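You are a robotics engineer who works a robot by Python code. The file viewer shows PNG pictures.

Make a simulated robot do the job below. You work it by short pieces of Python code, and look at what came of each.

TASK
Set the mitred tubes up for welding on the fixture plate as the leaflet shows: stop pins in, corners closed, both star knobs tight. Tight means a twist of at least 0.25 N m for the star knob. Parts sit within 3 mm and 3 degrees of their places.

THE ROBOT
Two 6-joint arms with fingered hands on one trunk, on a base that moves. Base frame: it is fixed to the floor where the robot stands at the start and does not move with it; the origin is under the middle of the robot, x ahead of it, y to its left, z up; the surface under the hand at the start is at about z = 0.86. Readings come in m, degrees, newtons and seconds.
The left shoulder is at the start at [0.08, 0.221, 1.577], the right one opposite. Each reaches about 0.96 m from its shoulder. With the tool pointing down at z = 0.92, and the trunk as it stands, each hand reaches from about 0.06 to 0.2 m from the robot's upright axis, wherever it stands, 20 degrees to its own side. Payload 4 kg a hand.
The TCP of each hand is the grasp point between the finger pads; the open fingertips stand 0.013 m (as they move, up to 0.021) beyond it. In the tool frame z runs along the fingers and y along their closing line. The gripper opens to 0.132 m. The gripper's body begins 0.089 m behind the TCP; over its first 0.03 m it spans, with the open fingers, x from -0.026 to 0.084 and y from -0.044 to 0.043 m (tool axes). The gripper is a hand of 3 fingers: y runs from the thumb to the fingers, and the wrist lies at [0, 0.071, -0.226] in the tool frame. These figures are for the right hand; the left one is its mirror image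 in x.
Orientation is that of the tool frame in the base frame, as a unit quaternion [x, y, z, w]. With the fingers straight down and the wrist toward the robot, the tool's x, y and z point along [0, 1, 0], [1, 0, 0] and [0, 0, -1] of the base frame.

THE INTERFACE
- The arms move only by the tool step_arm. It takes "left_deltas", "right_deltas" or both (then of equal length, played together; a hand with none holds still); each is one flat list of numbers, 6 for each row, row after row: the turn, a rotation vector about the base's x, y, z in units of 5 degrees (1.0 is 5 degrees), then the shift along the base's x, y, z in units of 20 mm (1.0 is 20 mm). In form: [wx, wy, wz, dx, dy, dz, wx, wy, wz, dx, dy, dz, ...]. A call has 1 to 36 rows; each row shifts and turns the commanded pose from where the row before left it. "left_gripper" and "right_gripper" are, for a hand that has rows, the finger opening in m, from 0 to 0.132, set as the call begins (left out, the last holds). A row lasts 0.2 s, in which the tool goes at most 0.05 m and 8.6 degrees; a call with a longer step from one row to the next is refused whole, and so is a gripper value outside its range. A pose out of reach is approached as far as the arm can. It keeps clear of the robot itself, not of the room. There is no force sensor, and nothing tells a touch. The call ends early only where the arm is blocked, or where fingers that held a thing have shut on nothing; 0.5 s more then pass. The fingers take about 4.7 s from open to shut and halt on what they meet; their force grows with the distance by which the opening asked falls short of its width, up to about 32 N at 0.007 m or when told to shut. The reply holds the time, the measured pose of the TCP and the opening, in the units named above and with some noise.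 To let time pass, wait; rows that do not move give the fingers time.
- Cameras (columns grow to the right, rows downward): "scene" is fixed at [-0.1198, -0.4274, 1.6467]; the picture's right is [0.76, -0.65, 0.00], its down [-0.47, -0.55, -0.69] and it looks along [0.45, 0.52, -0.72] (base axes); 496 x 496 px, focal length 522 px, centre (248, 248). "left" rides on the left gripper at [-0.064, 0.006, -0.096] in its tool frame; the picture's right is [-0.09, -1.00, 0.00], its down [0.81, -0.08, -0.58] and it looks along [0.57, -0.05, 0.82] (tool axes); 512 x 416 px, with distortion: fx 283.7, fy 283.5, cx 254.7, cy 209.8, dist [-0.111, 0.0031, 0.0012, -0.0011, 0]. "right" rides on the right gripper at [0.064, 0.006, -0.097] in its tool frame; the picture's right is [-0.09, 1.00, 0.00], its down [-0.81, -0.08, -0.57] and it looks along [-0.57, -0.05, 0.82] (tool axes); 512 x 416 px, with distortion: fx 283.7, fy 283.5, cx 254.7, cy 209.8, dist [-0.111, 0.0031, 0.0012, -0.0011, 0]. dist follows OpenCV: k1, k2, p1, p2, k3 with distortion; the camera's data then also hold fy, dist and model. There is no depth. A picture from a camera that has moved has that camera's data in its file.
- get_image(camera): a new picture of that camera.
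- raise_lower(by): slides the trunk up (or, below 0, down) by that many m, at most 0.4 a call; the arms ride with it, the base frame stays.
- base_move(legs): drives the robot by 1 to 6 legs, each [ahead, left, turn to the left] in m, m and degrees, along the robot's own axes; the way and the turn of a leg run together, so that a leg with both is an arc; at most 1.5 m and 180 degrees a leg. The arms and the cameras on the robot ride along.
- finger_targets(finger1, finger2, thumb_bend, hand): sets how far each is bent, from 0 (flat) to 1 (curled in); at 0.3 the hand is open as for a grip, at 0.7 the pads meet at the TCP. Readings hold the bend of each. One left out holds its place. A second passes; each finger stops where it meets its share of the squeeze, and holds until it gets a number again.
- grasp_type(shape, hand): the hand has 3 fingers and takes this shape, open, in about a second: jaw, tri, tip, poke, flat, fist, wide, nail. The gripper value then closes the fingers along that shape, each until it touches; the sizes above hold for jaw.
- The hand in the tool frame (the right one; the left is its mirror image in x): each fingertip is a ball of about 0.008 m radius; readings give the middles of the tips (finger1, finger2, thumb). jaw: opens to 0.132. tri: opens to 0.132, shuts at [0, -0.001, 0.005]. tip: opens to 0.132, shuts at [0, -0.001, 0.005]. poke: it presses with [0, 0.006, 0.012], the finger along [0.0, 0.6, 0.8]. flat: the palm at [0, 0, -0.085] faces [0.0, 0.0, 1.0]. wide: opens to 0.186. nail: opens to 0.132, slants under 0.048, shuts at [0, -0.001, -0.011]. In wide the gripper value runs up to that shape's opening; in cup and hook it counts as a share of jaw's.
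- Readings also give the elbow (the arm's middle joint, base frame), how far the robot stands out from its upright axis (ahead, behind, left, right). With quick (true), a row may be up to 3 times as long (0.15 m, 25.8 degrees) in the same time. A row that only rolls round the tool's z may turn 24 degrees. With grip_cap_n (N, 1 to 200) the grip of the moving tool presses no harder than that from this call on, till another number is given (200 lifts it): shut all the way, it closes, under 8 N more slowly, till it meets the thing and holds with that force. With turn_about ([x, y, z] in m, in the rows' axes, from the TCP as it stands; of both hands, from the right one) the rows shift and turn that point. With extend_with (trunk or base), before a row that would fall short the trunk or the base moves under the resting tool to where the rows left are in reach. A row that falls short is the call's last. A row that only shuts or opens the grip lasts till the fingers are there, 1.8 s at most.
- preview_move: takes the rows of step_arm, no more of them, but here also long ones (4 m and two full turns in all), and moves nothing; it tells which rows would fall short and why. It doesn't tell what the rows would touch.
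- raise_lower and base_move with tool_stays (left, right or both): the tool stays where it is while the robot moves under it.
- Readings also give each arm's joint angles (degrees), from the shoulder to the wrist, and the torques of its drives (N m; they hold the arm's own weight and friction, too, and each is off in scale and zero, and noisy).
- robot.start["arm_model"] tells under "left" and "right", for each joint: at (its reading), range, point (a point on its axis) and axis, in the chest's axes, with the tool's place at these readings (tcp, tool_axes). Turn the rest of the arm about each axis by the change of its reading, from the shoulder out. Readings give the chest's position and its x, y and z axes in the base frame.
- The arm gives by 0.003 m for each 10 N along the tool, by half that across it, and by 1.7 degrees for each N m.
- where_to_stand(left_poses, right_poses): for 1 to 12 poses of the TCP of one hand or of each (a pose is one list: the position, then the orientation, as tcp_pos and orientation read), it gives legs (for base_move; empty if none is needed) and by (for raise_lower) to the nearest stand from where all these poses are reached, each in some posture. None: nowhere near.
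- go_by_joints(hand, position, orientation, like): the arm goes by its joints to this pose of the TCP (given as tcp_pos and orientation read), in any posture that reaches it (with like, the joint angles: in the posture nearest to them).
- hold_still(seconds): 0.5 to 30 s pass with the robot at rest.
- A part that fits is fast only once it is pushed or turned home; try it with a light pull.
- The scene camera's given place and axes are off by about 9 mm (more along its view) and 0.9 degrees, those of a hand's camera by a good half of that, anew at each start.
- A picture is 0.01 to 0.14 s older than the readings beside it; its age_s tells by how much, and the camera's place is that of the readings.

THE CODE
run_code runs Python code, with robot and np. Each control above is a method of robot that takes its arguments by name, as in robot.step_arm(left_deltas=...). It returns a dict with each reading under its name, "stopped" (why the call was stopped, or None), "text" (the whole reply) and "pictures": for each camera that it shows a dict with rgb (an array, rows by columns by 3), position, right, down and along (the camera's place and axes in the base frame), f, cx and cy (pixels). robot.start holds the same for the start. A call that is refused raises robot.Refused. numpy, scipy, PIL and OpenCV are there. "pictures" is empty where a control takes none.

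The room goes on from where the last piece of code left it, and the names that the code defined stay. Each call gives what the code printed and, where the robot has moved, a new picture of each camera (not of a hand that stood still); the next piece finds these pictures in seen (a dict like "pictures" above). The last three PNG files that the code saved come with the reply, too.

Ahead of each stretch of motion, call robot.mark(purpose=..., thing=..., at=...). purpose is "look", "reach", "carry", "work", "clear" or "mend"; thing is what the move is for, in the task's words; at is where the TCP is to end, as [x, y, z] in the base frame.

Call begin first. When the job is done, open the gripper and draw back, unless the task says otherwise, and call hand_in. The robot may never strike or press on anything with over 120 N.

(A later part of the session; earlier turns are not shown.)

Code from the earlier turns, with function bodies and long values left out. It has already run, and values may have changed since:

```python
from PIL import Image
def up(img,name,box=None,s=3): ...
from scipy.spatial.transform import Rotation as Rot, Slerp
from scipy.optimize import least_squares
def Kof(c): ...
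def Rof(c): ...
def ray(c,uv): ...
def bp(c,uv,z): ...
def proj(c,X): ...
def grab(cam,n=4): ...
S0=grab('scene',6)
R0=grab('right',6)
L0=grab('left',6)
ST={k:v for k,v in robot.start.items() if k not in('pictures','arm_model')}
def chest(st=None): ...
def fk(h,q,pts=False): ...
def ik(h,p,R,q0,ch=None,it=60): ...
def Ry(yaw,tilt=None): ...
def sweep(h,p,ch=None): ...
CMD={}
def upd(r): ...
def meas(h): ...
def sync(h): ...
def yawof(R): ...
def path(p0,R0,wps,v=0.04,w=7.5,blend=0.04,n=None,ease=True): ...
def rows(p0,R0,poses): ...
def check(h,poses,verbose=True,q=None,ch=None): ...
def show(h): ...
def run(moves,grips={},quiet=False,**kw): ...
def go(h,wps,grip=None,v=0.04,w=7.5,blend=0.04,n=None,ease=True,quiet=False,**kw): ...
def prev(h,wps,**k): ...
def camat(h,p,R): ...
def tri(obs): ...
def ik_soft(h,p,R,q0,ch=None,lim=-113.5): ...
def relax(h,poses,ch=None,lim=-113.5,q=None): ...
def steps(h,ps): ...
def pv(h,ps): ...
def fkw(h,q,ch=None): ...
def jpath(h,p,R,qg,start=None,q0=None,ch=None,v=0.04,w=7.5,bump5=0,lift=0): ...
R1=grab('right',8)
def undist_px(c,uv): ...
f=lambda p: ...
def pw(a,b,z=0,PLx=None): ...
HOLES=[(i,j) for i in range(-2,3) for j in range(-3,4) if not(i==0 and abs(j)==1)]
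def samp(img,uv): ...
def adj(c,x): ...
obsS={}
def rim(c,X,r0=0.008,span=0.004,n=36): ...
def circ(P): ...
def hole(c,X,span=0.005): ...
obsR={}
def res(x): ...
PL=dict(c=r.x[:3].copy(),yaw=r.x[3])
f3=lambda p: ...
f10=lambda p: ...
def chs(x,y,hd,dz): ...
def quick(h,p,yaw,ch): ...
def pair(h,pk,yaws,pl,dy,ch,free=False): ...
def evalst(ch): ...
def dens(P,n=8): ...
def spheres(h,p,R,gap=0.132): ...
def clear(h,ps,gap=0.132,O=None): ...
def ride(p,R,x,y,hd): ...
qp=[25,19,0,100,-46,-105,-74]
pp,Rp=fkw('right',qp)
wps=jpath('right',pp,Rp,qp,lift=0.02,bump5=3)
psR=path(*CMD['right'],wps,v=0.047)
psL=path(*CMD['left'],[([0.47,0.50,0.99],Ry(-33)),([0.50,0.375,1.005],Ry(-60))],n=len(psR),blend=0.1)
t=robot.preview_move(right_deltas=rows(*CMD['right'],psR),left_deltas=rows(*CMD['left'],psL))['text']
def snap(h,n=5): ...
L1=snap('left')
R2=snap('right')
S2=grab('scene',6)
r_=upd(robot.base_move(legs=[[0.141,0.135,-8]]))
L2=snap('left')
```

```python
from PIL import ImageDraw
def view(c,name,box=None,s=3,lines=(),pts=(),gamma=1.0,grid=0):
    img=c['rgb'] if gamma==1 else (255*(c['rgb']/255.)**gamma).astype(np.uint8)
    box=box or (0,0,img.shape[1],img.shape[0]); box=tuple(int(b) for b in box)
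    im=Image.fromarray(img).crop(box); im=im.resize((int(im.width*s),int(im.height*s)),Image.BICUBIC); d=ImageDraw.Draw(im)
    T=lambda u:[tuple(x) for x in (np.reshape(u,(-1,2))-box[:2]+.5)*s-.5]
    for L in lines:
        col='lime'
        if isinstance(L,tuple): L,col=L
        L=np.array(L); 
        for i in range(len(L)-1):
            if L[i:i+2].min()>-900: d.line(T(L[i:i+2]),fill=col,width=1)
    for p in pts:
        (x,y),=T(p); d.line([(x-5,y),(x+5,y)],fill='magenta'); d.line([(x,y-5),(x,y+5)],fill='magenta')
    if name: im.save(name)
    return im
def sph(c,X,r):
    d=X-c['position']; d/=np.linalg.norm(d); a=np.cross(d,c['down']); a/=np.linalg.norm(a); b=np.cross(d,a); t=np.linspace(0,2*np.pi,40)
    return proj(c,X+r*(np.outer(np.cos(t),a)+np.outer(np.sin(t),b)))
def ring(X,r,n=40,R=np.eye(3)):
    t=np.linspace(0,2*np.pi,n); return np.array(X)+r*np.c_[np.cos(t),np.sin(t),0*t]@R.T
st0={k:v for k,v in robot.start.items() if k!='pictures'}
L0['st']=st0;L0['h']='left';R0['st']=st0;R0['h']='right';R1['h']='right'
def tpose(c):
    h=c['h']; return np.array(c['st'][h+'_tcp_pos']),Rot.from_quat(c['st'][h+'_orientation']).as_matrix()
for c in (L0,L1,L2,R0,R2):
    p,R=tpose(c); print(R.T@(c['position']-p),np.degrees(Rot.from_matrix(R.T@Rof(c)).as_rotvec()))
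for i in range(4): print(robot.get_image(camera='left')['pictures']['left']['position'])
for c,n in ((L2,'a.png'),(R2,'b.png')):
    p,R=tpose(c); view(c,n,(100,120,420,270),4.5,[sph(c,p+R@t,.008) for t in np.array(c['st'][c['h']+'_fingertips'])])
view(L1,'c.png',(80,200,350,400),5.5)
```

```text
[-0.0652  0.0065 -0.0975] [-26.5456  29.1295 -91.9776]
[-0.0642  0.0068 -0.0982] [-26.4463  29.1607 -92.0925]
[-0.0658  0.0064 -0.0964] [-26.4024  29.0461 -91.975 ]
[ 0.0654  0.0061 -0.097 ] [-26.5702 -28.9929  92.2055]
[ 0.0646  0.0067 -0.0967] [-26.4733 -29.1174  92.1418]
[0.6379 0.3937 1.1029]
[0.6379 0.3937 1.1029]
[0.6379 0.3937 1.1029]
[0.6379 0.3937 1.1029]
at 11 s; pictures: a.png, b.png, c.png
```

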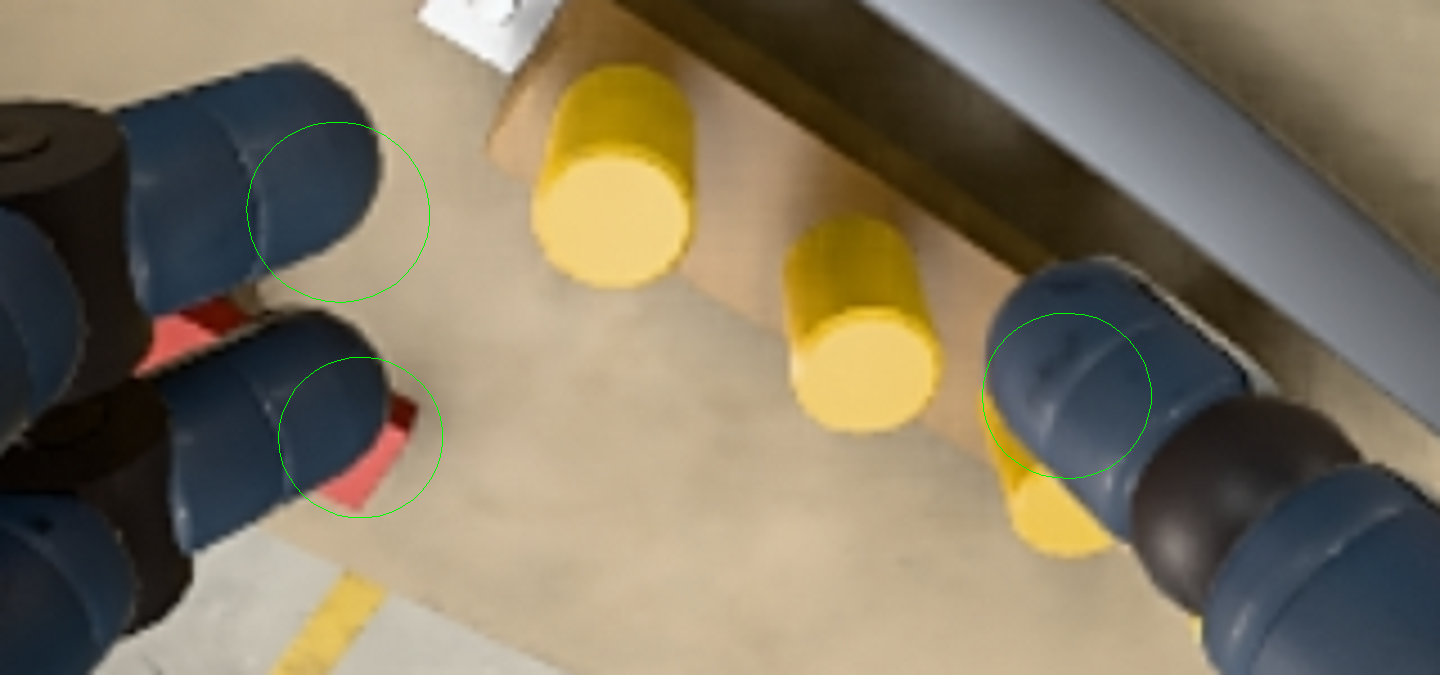

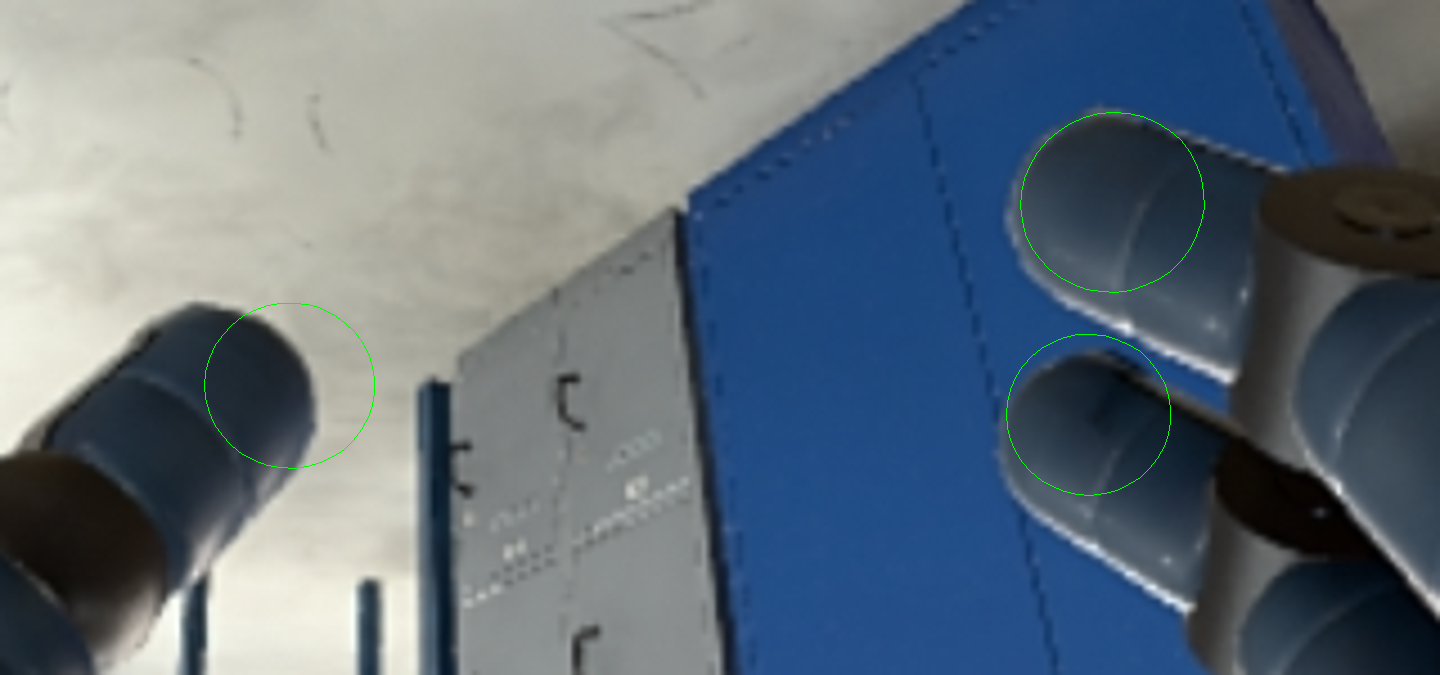

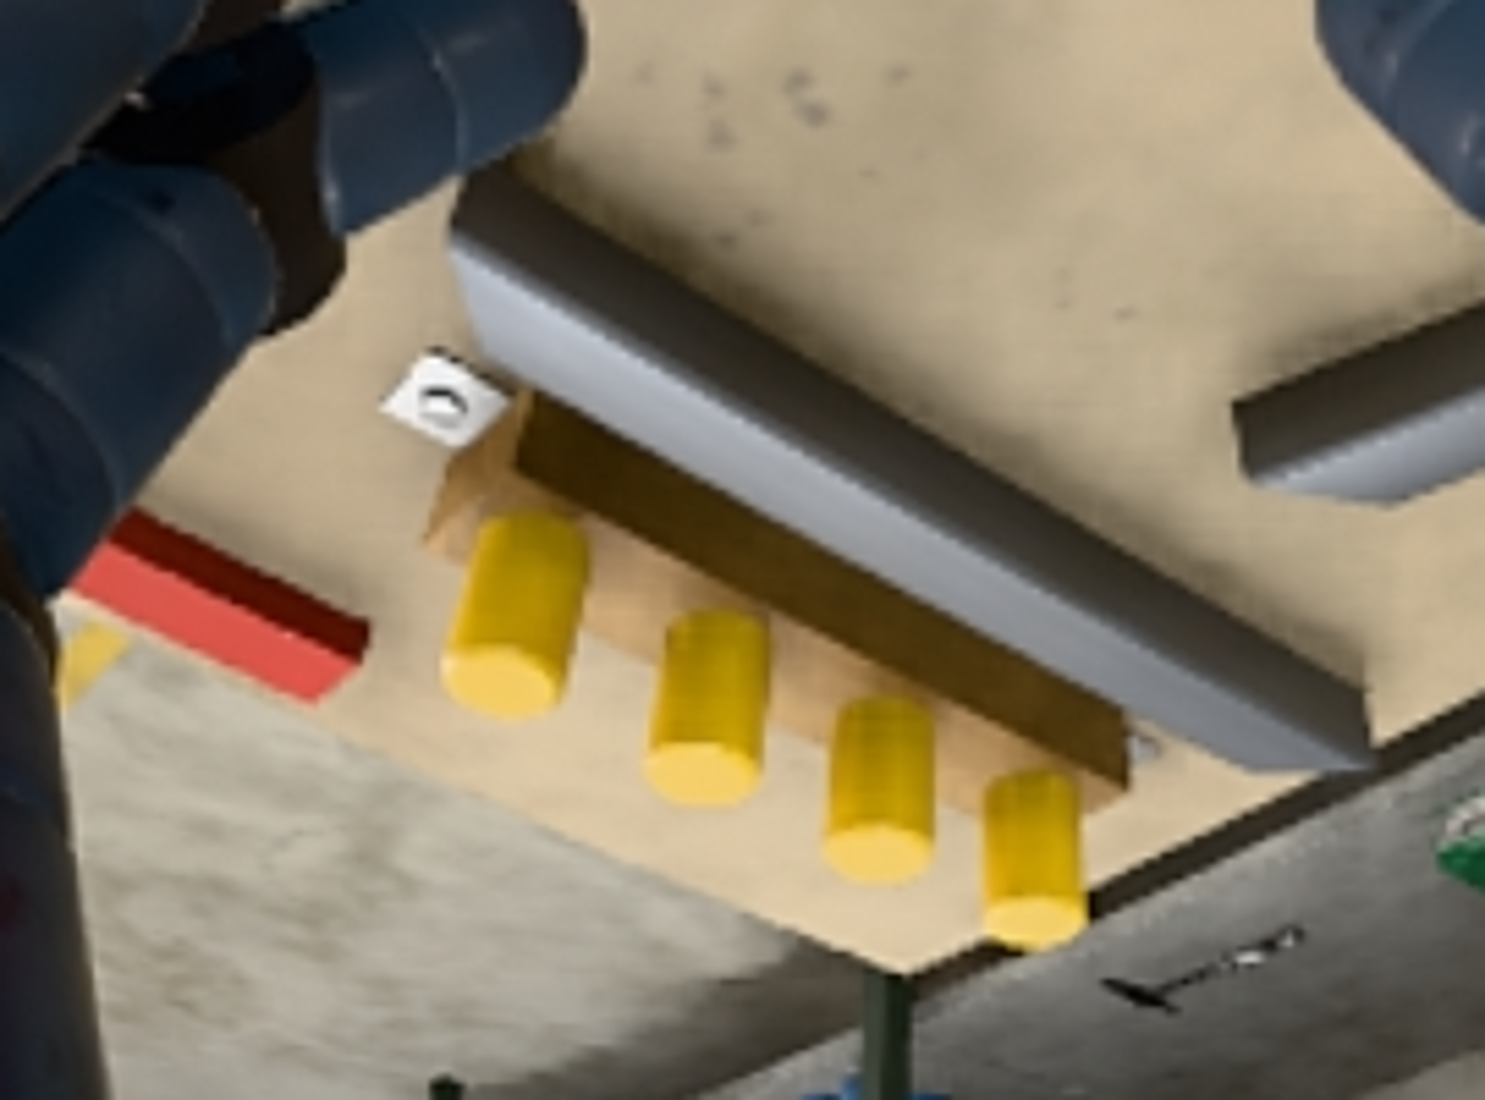

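```python
def U(p,s,o=(0,0)): return (np.array(p,float)+.5)/s-.5+o
V=dict(S0=S0,L0=L0,L1=L1,L2=L2,R0=R0,R1=R1); S0['h']='scene'
OB=[]   # view, point, uv, sigma
for ij,u in obsS.items(): OB.append(('S0',ij,u,.25))
for ij,u in obsR.items(): OB.append(('R0',ij,u,.25))
for ij,u in {(1,3):(171.34,44.68),(2,3):(128.13,107.58),(2,2):(62.6,57.81)}.items(): OB.append(('L1',ij,np.array(u),.25))
def add(v,d,s,o=(0,0),sg=.6):
    for k,p in d.items(): OB.append((v,k,U(p,s,o),sg))
add('L2',dict(p3=(612,218),p2=(864,371)),4.5,(100,120),.4)
add('L2',dict(Bt1=(532,55),Bi1=(560,183),Bt2=(1137,537),Bi2=(1057,548),Ab=(1050,233),At=(1083,252),Ai=(1170,269),bolt=(523,299),blk=(581,292),sa=(481,535),sb=(448,583),tc=(812,783)),2.5)
add('L1',dict(p3=(502,682),p2=(704,773),p1=(879,853),p0=(1036,922),Bt1=(450,232),Bi1=(482,360),Bt2=(1373,767),Bi2=(1255,772),Ab=(1232,403),At=(1250,483),Ai=(1395,506),bolt=(442,405),blk=(517,468),sa=(365,658),sb=(318,703),tc=(905,976)),5.5,(80,200),.5)
add('S0',dict(p3=(820,381),p2=(703,296),p1=(596,216),p0=(490,140),Bt1=(752,695),Bi1=(778,630),Bt2=(180,235),Bi2=(290,240),Ab=(238,537),At=(238,470),Ai=(135,438),bolt=(878,620),blk=(790,535),sa=(1070,432),sb=(1145,400),tc=(695,68)),10,(200,70),.5)
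add('L0',dict(At2=(329,191),tc2=(364,245)),1,sg=1); add('S0',dict(At2=(364,405),tc2=(263,420),sh=(535,508)),3); add('L1',dict(sh=(402.5,71.5)),1)
add('R0',dict(f1=(407,970),f2=(285,1295),f3=(100,1088),f4=(152,773),f5=(720,197),f6=(392,750)),4,(270,0))
add('S0',dict(f1=(735,815),f2=(958,980),f3=(835,1145),f4=(625,975),f5=(497,610),f6=(637,792)),6,(296,80))
for k,p in dict(f1=(1067,882),f2=(1329,851),f3=(1347,1046),f4=(1085,1085),f5=(716,888),f6=(972,936)).items(): OB.append(('R1',k,np.array([511,415])-U(p,3),.6))
add('R0',dict(Ct=(243,255)),1,sg=1.5); add('S0',dict(Ct=(1275,237)),7,(230,250),1.)
NOMT={'left':(np.array([-0.0645,0.0064,-0.0965]),Rot.from_rotvec(np.radians([-26.48,29.09,-92.08])).as_matrix()),'right':(np.array([0.0645,0.0064,-0.0966]),Rot.from_rotvec(np.radians([-26.48,-29.09,92.08])).as_matrix())}
TIPS=[('left',[-.012,.0334,.005],U((290,158),4.5,(100,120))),('left',[.012,.0334,.005],U((310,393),4.5,(100,120))),('left',[0,-.035,.004],U((1072,345),4.5,(100,120))),
      ('right',[.012,.038,.005],U((1100,207),4.5,(100,120))),('right',[-.012,.038,.005],U((1085,438),4.5,(100,120))),('right',[0,-.039,.004],U((230,392),4.5,(100,120)))]
def adjc(c,x):
    d=dict(c); M=Rof(c); d['position']=c['position']+M@x[:3]; d['right'],d['down'],d['along']=(M@Rot.from_rotvec(x[3:6]).as_matrix()).T; return d
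def toolcam(h):
    t,M=NOMT[h]; return dict(position=t,right=M[:,0],down=M[:,1],along=M[:,2],f=283.7,fy=283.5,cx=254.7,cy=209.8,dist=R0['dist'])
CAL={h:np.zeros(6) for h in('scene','left','right')}; PT={}
def cal(c): return adjc(c,CAL[c['h']])
def BA(sp=0.0004,sr=0.0007,verbose=True):
    global PL
    names=sorted({o[1] for o in OB if isinstance(o[1],str)}); vs=[v for v in V if V[v]['h']!='scene']
    for n in names:
        if n not in PT: PT[n]=tri([(cal(V[o[0]]),o[2]) for o in OB if o[1]==n])[0]
    x0=np.r_[PL['c'],PL['yaw'],CAL['scene'],CAL['left'],CAL['right'],0,0,np.zeros(6*len(vs)),np.ravel([PT[n] for n in names])]
    byv={v:[o for o in OB if o[0]==v] for v in V}; k0=24+6*len(vs)
    def res(x,det=False):
        P=dict(c=x[:3],yaw=x[3]); C=dict(scene=x[4:10],left=x[10:16],right=x[16:22]); pts=dict(zip(names,x[k0:].reshape(-1,3))); r=[];D={}
        hw={ij:pw(ij[0]*.05,ij[1]*.05,0,P) for ij in HOLES}; pts.update(hw)
        for v,os_ in byv.items():
            if not os_: continue
            c=V[v]; c=adjc(c,C[c['h']]+(x[24+6*vs.index(v):][:6] if v in vs else 0))
            e=proj(c,[pts[o[1]] for o in os_])-[o[2] for o in os_]; D[v]=e; r+=list((e/np.array([o[3] for o in os_])[:,None]).ravel())
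        for h,t,u in TIPS: r+=list((proj(adjc(toolcam(h),C[h]),np.array(t)+[0,np.sign(t[1])*x[22],x[23]])-u)/2.)
        if det: return D,r[-12:]
        return np.r_[r,x[4:7]/[.006,.006,.012],x[7:10]/.01,x[10:13]/[.003,.003,.005],x[13:16]/.006,x[16:19]/[.003,.003,.005],x[19:22]/.006,x[22:24]/.002,(x[24:k0].reshape(-1,6)/([sp]*3+[sr]*3)).ravel()]
    s=least_squares(res,x0,loss='soft_l1',f_scale=2,x_scale='jac'); x=s.x
    sd=np.sqrt(np.diag(np.linalg.inv(s.jac.T@s.jac)))
    PL=dict(c=x[:3].copy(),yaw=x[3]); CAL.update(scene=x[4:10].copy(),left=x[10:16].copy(),right=x[16:22].copy()); PT.update(zip(names,x[k0:].reshape(-1,3).copy()))
    if verbose:
        print('cost',s.cost,'PL',PL,sd[:4]); 
        for i,h in enumerate(('scene','left','right')): print(h,CAL[h],'sd',sd[4+6*i:10+6*i])
        D,tp=res(x,True); print('tips',x[22:24],np.round(tp,1))
        for v,e in D.items(): print(v,len(e),'rms %.2f max %.2f'%(np.sqrt((e**2).mean()),np.abs(e).max()),np.round(x[24+6*vs.index(v):][:6]*1e3,1) if v in vs else '')
BA()
for k,v in PT.items(): print(k,v)
```

```text
cost 43.74991306679445 PL {'c': array([0.4215, 0.1656, 0.9111]), 'yaw': np.float64(-7.09318792216563)} [0.0005 0.0006 0.0014 0.1201]
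scene [-0.0112 -0.0051  0.0046 -0.0023  0.0047  0.0042] sd [0.0022 0.0018 0.0017 0.0014 0.0018 0.0018]
left [ 0.0013  0.0027  0.0111  0.0016  0.0026 -0.0059] sd [0.0005 0.0009 0.0014 0.0023 0.0029 0.0023]
right [ 0.0022 -0.0016  0.0111 -0.0025  0.007  -0.0034] sd [0.0006 0.0009 0.0011 0.0032 0.0029 0.0025]
tips [-0.0008  0.0004] [ 0.3 -0.7  0.3  0.4 -0.   1.   0.6 -1.  -0.4 -0.2 -0.3  0.4]
S0 58 rms 0.36 max 2.87 
L0 2 rms 0.16 max 0.20 [ 0.  0.  0.  0.  0. -0.]
L1 20 rms 0.24 max 0.55 [ 0.  -0.4  0.   0.2 -0.1  0.2]
L2 14 rms 0.33 max 0.76 [-0.1  0.3  0.  -0.2  0.  -0.3]
R0 11 rms 0.18 max 0.47 [-0.1  0.1  0.  -0.  -0.2 -0. ]
R1 6 rms 0.25 max 0.38 [ 0.2  0.   0.1 -0.1  0.3 -0. ]
Ab [0.6243 0.5384 0.8655]
Ai [0.6126 0.5688 0.8868]
At [0.6248 0.5393 0.8864]
At2 [0.3769 0.6465 0.8842]
Bi1 [0.6842 0.3946 0.8861]
Bi2 [0.7109 0.6193 0.8846]
Bt1 [0.6581 0.3751 0.8857]
Bt2 [0.6905 0.6428 0.8862]
Ct [ 0.5469 -0.1337  0.8627]
blk [0.7084 0.4134 0.8881]
bolt [0.7265 0.3986 0.8652]
f1 [ 0.6426 -0.0597  0.9349]
f2 [ 0.6315 -0.1532  0.935 ]
f3 [ 0.5975 -0.149   0.8756]
f4 [ 0.6089 -0.0553  0.8756]
f5 [0.6611 0.0571 0.9418]
f6 [ 0.6394 -0.0248  0.922 ]
p0 [0.7468 0.5755 0.9217]
p1 [0.743  0.5279 0.92  ]
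p2 [0.7361 0.4777 0.9202]
p3 [0.7299 0.4284 0.9207]
sa [0.8177 0.4198 0.873 ]
sb [0.8465 0.4169 0.8731]
sh [0.4106 0.4491 0.8728]
tc [0.8956 0.6382 0.8673]
tc2 [0.3149 0.7203 0.8597]
at 11 s; pictures: none, as the robot has not moved
```

```python
OB=[o for o in OB if o[1]!='Ct']
def cpose(c):
    t,M=NOMT[c['h']]; R=Rot.from_matrix(Rof(c)@M.T).as_matrix(); return c['position']-R@t,R
def resync(c):
    h=c['h']; p1,R1_=cpose(c); p2,R2_=tpose(c); print('cam-tcp',np.round((p1-p2)*1e3,1),np.round(np.degrees(Rot.from_matrix(R1_@R2_.T).as_rotvec()),2))
    CMD[h]=((p1+p2)/2,Rot.from_matrix([R1_,R2_]).mean().as_matrix())
def cyl(c,top,r,hh,R=np.eye(3),col='lime'): return [(proj(c,ring(top,r,R=R)),col),(proj(c,ring(top-R[:,2]*hh,r,R=R)),col)]
resync(L2)
Rg=Ry(-66); g3=np.r_[PT['p3'][:2],0.912]-Rg[:,1]*0.0015
robot.mark(purpose='reach',thing='stop pin',at=list(g3))
ps=path(*CMD['left'],[(g3+[0,0,0.035],Rg)],v=0.025); check('left',ps+[(g3,Rg)])
run({'left':ps},{'left':0.042})
L3=snap('left'); c=cal(L3); view(c,'a.png',(130,80,400,280),5,cyl(c,PT['p3'],.0125,.033)+cyl(c,PT['p2'],.0125,.033))
```

```text
cam-tcp [-1.3 -0.6 -0.2] [ 0.02  0.09 -0.1 ]
left n 6 maxerr 0.0001 min [  12.   13.    0.   57.  -40. -107.  -80.] max [ 12.  21.   0.  83. -37. -94. -67.] end [ 12.  21.   0.  57. -37. -94. -67.]
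left t 12.4 p [0.7283 0.4301 0.9467] yaw -66.1 z [ 0.002   0.0004 -1.    ] dp(mm) [-1.   0.4 -0.3] dR [ 0.  -0.1 -0.1] gap 0.0429 bend [0.57, 0.57, 0.57] 
   q [12.1, 18.2, 0.0, 68.4, -37.7, -99.8, -72.2] tq [0.76, 14.16, -0.04, 5.32, -0.56, -0.09, -0.12] stopped None
at 12 s; pictures: scene, left, a.png
```

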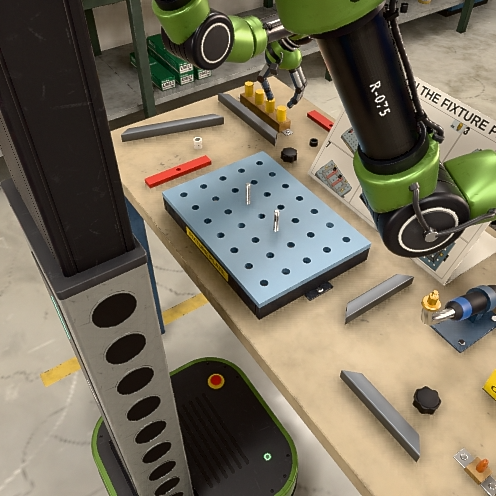

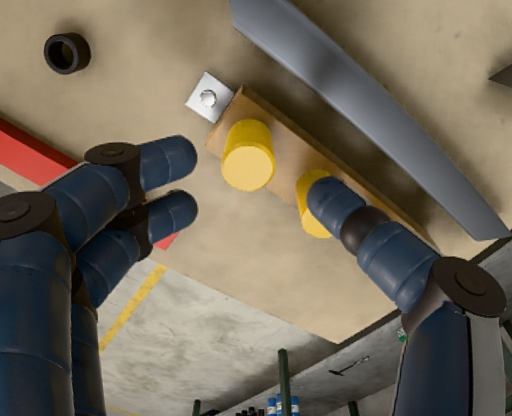

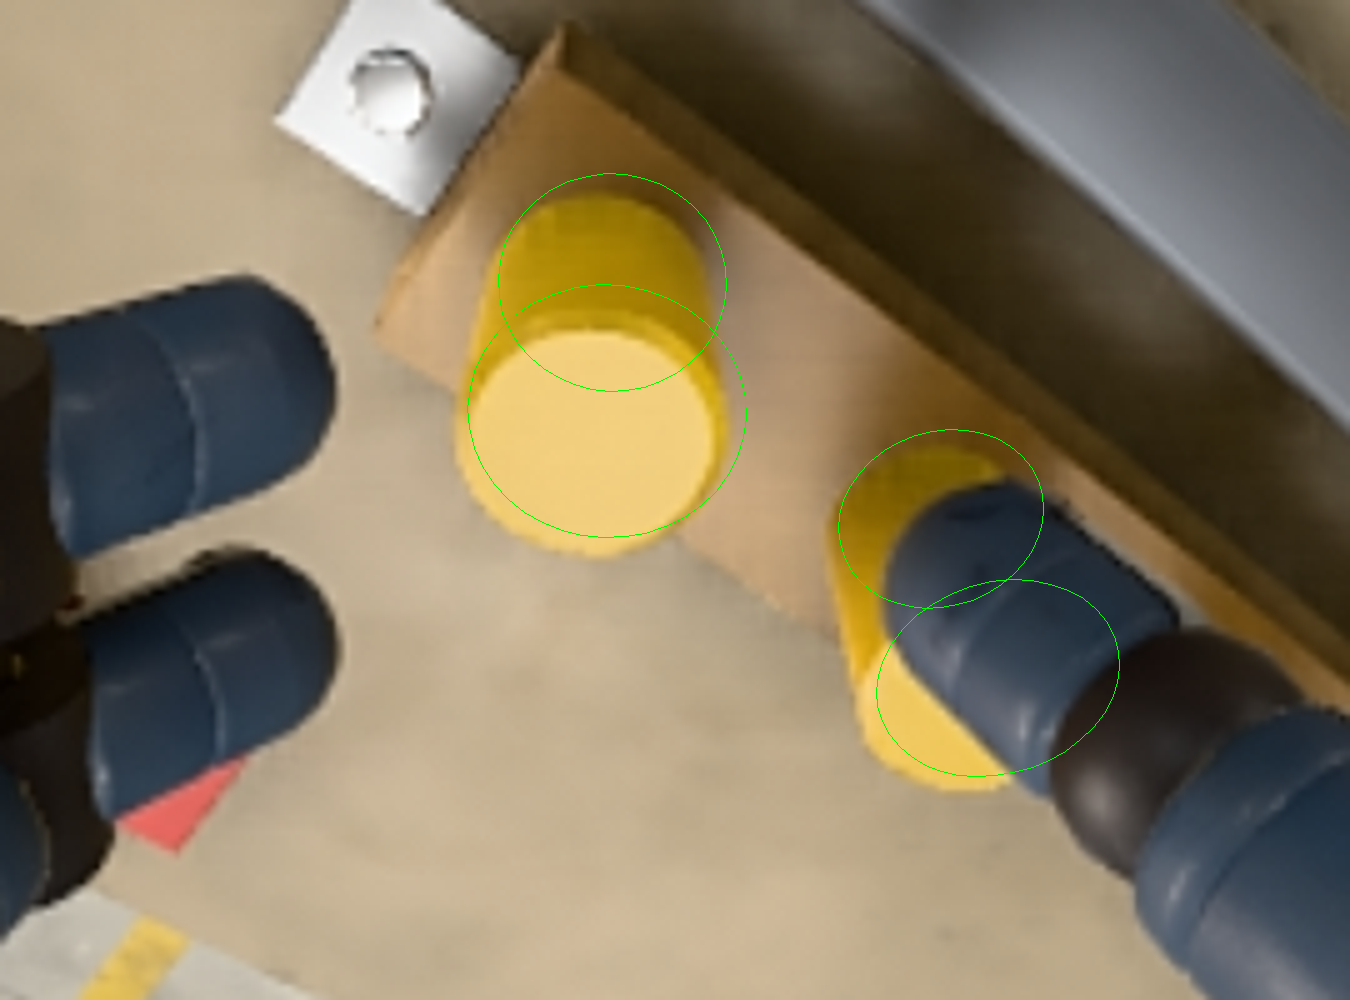

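```python
print('cmd',CMD['left'][0],'cam',cpose(L3)[0],'tcp',tpose(L3)[0])
for c in (L0,L1,L2,L3): print(cpose(c)[0]-tpose(c)[0], fkw('left',c['st']['left_joint angles'],chest(c['st']))[0]-tpose(c)[0])
print(seen['left']['position'],L3['position'])
V['L3']=L3
add('L3',dict(p3=(592,441),bolt=(391,97),blk=(553,66)),5,(130,80),.4)
add('L3',dict(tc=(339,344),Bi2=(475,239.5),Ab=(488,78)),1,sg=1)
BA(sp=0.0007,sr=0.0012)
for k in ('p3','p2','p1','p0','blk','Ab','At'): print(k,PT[k])
```

```text
cmd [0.7293 0.4297 0.947 ] cam [0.7302 0.4292 0.9477] tcp [0.7283 0.4301 0.9467]
[ 0.0001 -0.0006  0.0011] [-0.0038 -0.0016  0.0028]
[ 0.0004 -0.0001  0.0017] [-0.0033 -0.0022  0.0026]
[-0.0013 -0.0006 -0.0002] [-0.0033 -0.0023  0.0027]
[ 0.0019 -0.0009  0.001 ] [-0.0027 -0.0017  0.003 ]
[0.6735 0.3976 1.0441] [0.6735 0.3976 1.0441]
cost 54.53940688253978 PL {'c': array([0.4214, 0.1657, 0.9118]), 'yaw': np.float64(-7.200188794929594)} [0.0006 0.0007 0.0016 0.1337]
scene [-0.0135 -0.0054  0.0041 -0.0021  0.0066  0.0055] sd [0.0025 0.0019 0.0017 0.0015 0.0019 0.0019]
left [ 0.0016  0.0029  0.0104  0.0007  0.0015 -0.0054] sd [0.0006 0.001  0.0016 0.0025 0.0031 0.0027]
right [ 0.0024 -0.0013  0.0107 -0.0025  0.0049 -0.0031] sd [0.0006 0.001  0.0013 0.0034 0.0032 0.0028]
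tips [-0.0008 -0.0001] [ 0.2 -0.7  0.2  0.3 -0.3  0.9  0.7 -1.  -0.3 -0.2 -0.2  0.5]
S0 57 rms 0.37 max 2.91 
L0 2 rms 0.16 max 0.30 [-0.  -0.1  0.   0.1 -0.  -0. ]
L1 20 rms 0.29 max 0.94 [-0.2 -0.4  0.2  0.2 -0.4  0.2]
L2 14 rms 0.37 max 1.02 [-0.7  1.4  0.5 -0.5 -0.4 -1.4]
R0 10 rms 0.12 max 0.30 [-0.3  0.3  0.1 -0.  -0.3  0.1]
R1 6 rms 0.23 max 0.33 [ 0.3  0.   0.2 -0.2  0.4 -0.1]
L3 6 rms 0.54 max 1.23 [ 1.1 -0.6 -0.7  0.3  0.9  0.8]
p3 [0.7316 0.429  0.9207]
p2 [0.738  0.4782 0.9201]
p1 [0.7447 0.5282 0.9201]
p0 [0.7488 0.5763 0.9216]
blk [0.7109 0.4127 0.8874]
Ab [0.6259 0.5391 0.8649]
At [0.6262 0.54   0.8861]
at 12 s; pictures: none, as the robot has not moved
```

```python
R1['st']={'right_tcp_pos':[0.5265,0.0377,1.0909],'right_orientation':[0.032,0.959,0.012,0.282]}
def fixcam(c):
    if 'raw' in c: return c
    c['raw']={k:c[k].copy() for k in('position','right','down','along')}
    p1,Ra=cpose(c); p2,Rb=tpose(c); p=.1*p1+.9*p2; R=Rot.from_matrix([Ra,Rb]).mean([.3,.7]).as_matrix(); t,M=NOMT[c['h']]
    c['position']=p+R@t; c['right'],c['down'],c['along']=(R@M).T; c['tool']=(p,R); return c
for c in (L0,L1,L2,L3,R0,R1,R2): fixcam(c)
def snap(h,n=4):
    c=grab(h,n); c['st']=dict(ST); c['h']=h; c['cmd']=CMD[h]; return fixcam(c)
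def resync(c): CMD[c['h']]=c['tool']
BA(sp=0.00035,sr=0.001)
for k in ('p3','p2','p1','p0','blk','Ab','At'): print(k,PT[k])
c=cal(L3); view(c,'a.png',(130,80,400,280),5,cyl(c,PT['p3']-[0,0,.001],.012,.032)+cyl(c,PT['p2']-[0,0,.001],.012,.032))
```

```text
cost 49.03906988945754 PL {'c': array([0.4214, 0.1651, 0.9106]), 'yaw': np.float64(-7.086333459407023)} [0.0005 0.0006 0.0015 0.1101]
scene [-0.0118 -0.0042  0.0045 -0.0021  0.0055  0.004 ] sd [0.002  0.0018 0.0016 0.0014 0.0017 0.0017]
left [ 0.0014  0.0023  0.0104  0.0002  0.0015 -0.0079] sd [0.0005 0.0009 0.0014 0.0022 0.0026 0.0022]
right [ 0.0021 -0.0019  0.0111 -0.0027  0.0076 -0.0023] sd [0.0006 0.0009 0.0012 0.0033 0.0029 0.0025]
tips [-0.0005  0.0008] [ 0.6 -0.6  0.5  0.2  0.   1.1  0.8 -1.  -0.2 -0.2 -0.3  0.6]
S0 57 rms 0.36 max 2.82 
L0 2 rms 0.16 max 0.25 [ 0. -0.  0.  0. -0. -0.]
L1 20 rms 0.29 max 0.96 [-0.1 -0.1 -0.1 -0.1 -0.2  0.1]
L2 14 rms 0.35 max 0.90 [-0.1 -0.1  0.2  0.2 -0.2 -0.8]
R0 10 rms 0.13 max 0.33 [-0.2  0.   0.   0.1 -0.4  0. ]
R1 6 rms 0.24 max 0.37 [ 0.2  0.   0.1 -0.3  0.5 -0.1]
L3 6 rms 0.50 max 1.09 [ 0.1  0.1 -0.1 -0.1  0.4  0.4]
p3 [0.7308 0.4289 0.9198]
p2 [0.7373 0.4782 0.919 ]
p1 [0.7441 0.5284 0.9188]
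p0 [0.7483 0.5766 0.9202]
blk [0.7102 0.4126 0.8865]
Ab [0.6249 0.5386 0.8639]
At [0.6251 0.5395 0.8851]
at 12 s; pictures: a.png
```

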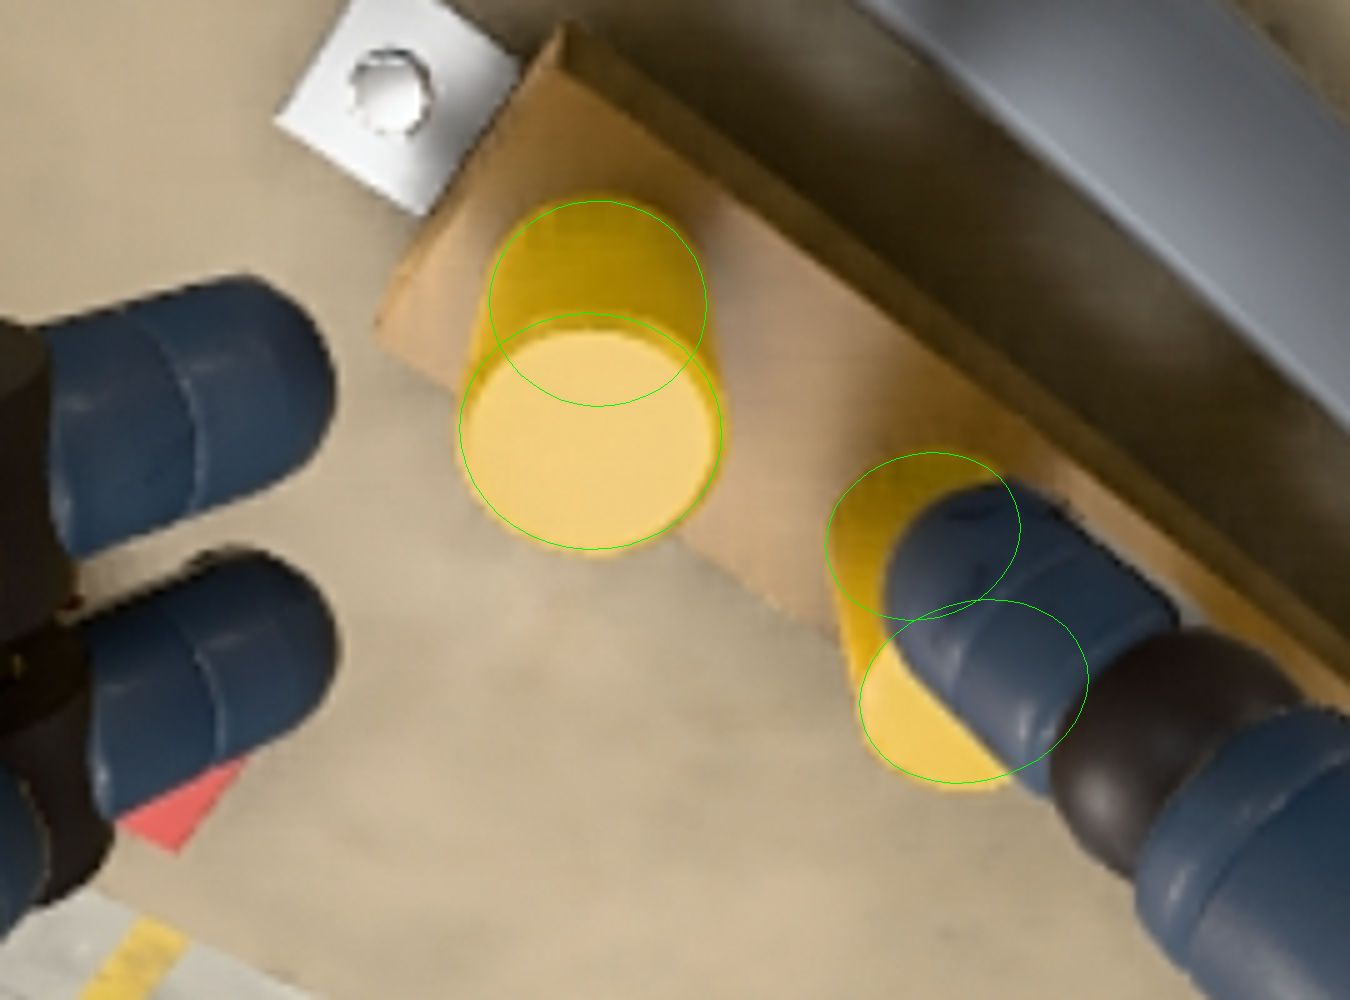

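```python
def grip(h,g,n=1,**kw):
    r=run({h:[CMD[h]]*n},{h:g},**kw); print('   tips',ST[h+'_fingertips']); return r
resync(L3)
g3=np.r_[PT['p3'][:2],0.9105]-Rg[:,1]*0.0015
go('left',[(g3,Rg)],v=0.015)
L4=snap('left')
grip('left',0.0)
L5=snap('left')
for cc,n in ((L4,'a.png'),(L5,'b.png')):
    c=cal(cc); view(c,n,(130,100,400,300),4,cyl(c,PT['p3']-[0,0,.001],.0125,.033))
```

```text
left t 13.7 p [0.7331 0.4314 0.9105] yaw -66.0 z [ 0.0004 -0.002  -1.    ] dp(mm) [2.9 1.2 0. ] dR [-0.1 -0.   0. ] gap 0.0429 bend [0.57, 0.57, 0.57] 
   q [12.2, 20.8, 0.0, 58.3, -37.1, -93.9, -67.7] tq [0.76, 14.83, 0.08, 5.33, -0.58, -0.14, -0.13] stopped None
left t 15.9 p [0.7328 0.4306 0.9101] yaw -66.1 z [ 0.002   0.0004 -1.    ] dp(mm) [ 2.6  0.4 -0.4] dR [ 0.  -0.1 -0.1] gap 0.0197 bend [0.65, 0.67, 0.64] 
   q [12.1, 20.8, 0.0, 58.2, -37.1, -93.8, -67.6] tq [0.43, 15.17, 0.01, 5.67, -0.73, -0.23, -0.13] stopped None
   tips [[-0.0116, 0.0183, 0.0044], [0.0123, 0.0124, 0.0037], [0.0, -0.016, 0.0025]]
at 16 s; pictures: scene, left, a.png, b.png
```

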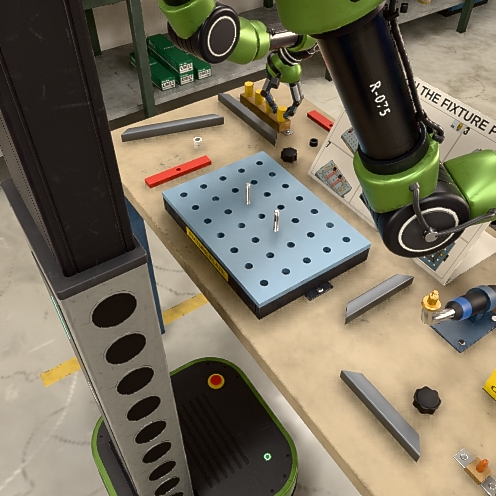

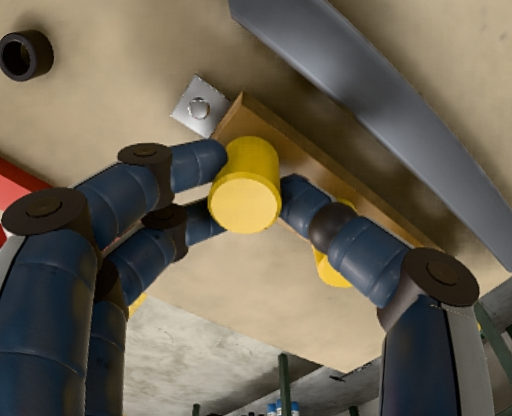

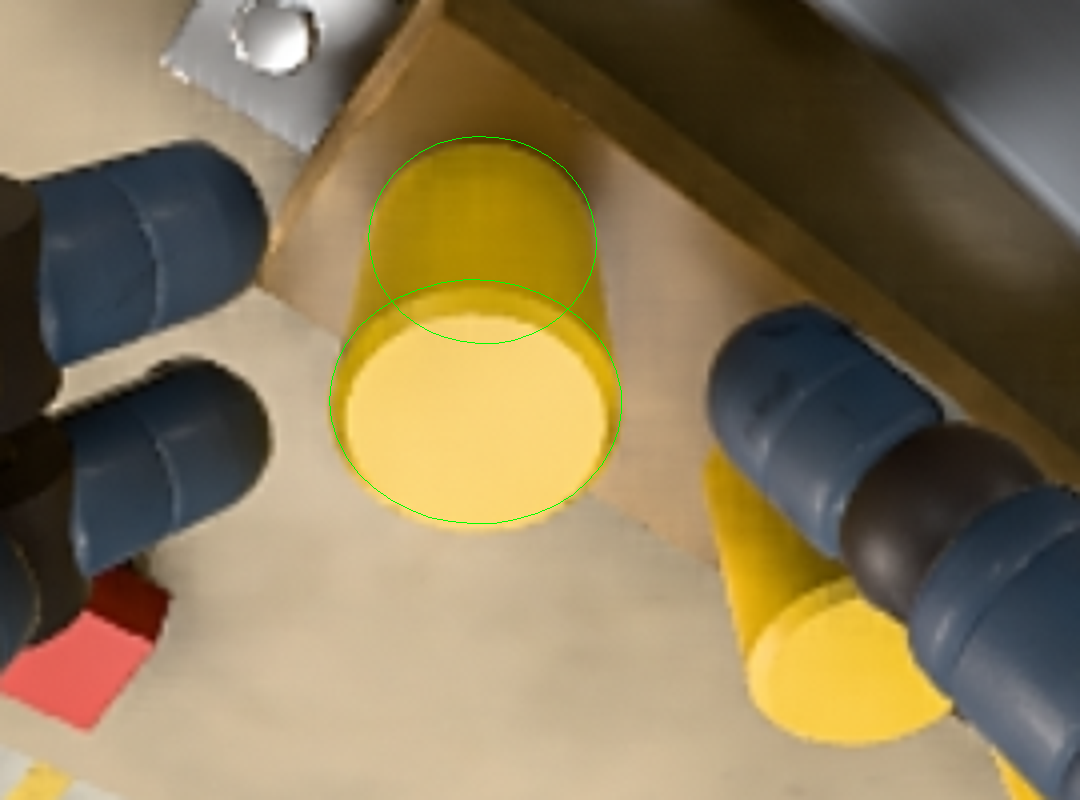

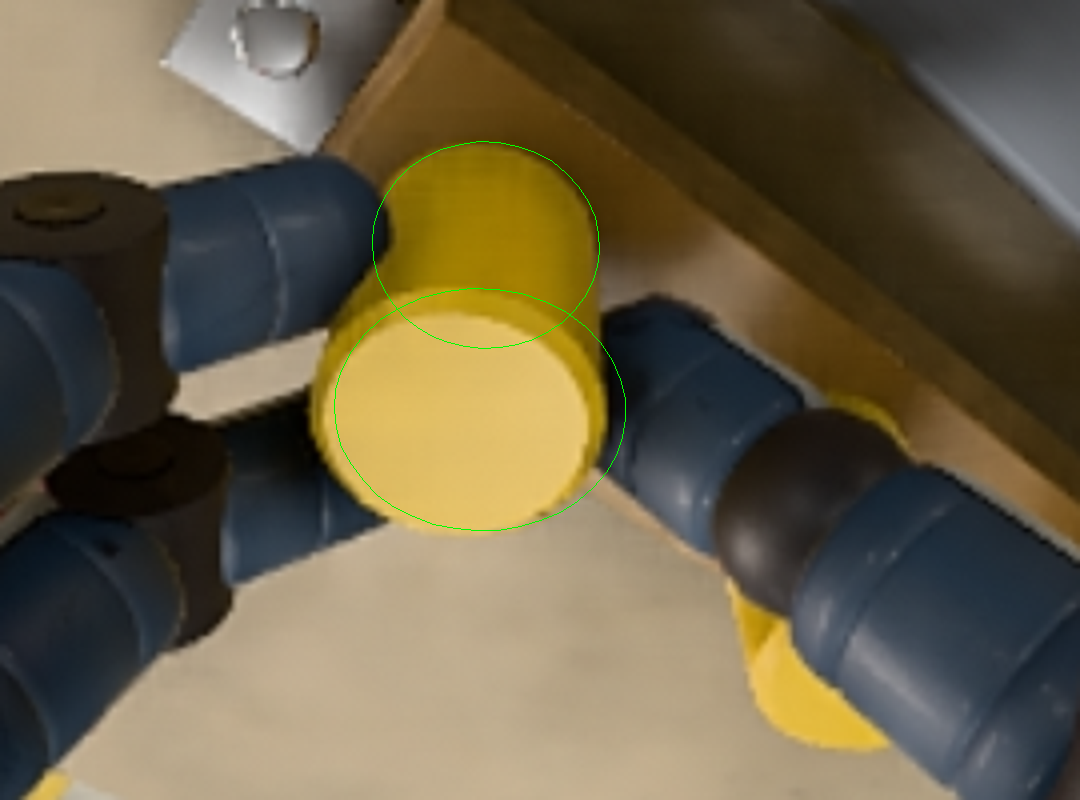

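```python
H1=pw(0,.15); p0=CMD['left'][0]
ps=path(*CMD['left'],[(p0+[0,0,.03],None)],v=0.012,ease=False)
ps+=path(*ps[-1],[(p0+[0,0,.075],Ry(-68)),(H1+[0,0,.08],Ry(-112)),(H1+[0,0,.062],Ry(-115))],v=0.036,blend=.04)
Q,E=check('left',ps); assert E.max()<1e-3
robot.mark(purpose='carry',thing='stop pin',at=list(H1+[0,0,.024]))
run({'left':ps}); print(ST['left_fingertips'])
L6=snap('left'); S3=grab('scene',6); S3['h']='scene'
c=cal(L6); view(c,'a.png',None,3,[proj(c,ring(pw(i*.05,j*.05),.008)) for i,j in HOLES])
view(S3,'b.png',(180,110,270,200),12)
```

```text
left n 16 maxerr 0.0002 min [ -20.  -33.    0.   60.  -40. -104.  -93.] max [ 12.  20.   0. 124. -37. -91. -69.] end [-20. -33.   0. 122. -40. -91. -87.]
left t 19.6 p [0.4416 0.3146 0.9721] yaw -114.8 z [-0.0054  0.0032 -1.    ] dp(mm) [ 1.7  0.6 -0.5] dR [0.2 0.3 0.2] gap 0.0196 bend [0.65, 0.68, 0.64] 
   q [-20.6, -32.8, 0.0, 122.0, -39.9, -92.0, -86.6] tq [0.52, -2.15, -0.25, 6.52, -0.69, 0.05, -0.15] stopped None
[[-0.0117, 0.0166, 0.0042], [0.0123, 0.0124, 0.0037], [0.0, -0.0148, 0.0015]]
at 20 s; pictures: scene, left, a.png, b.png
```

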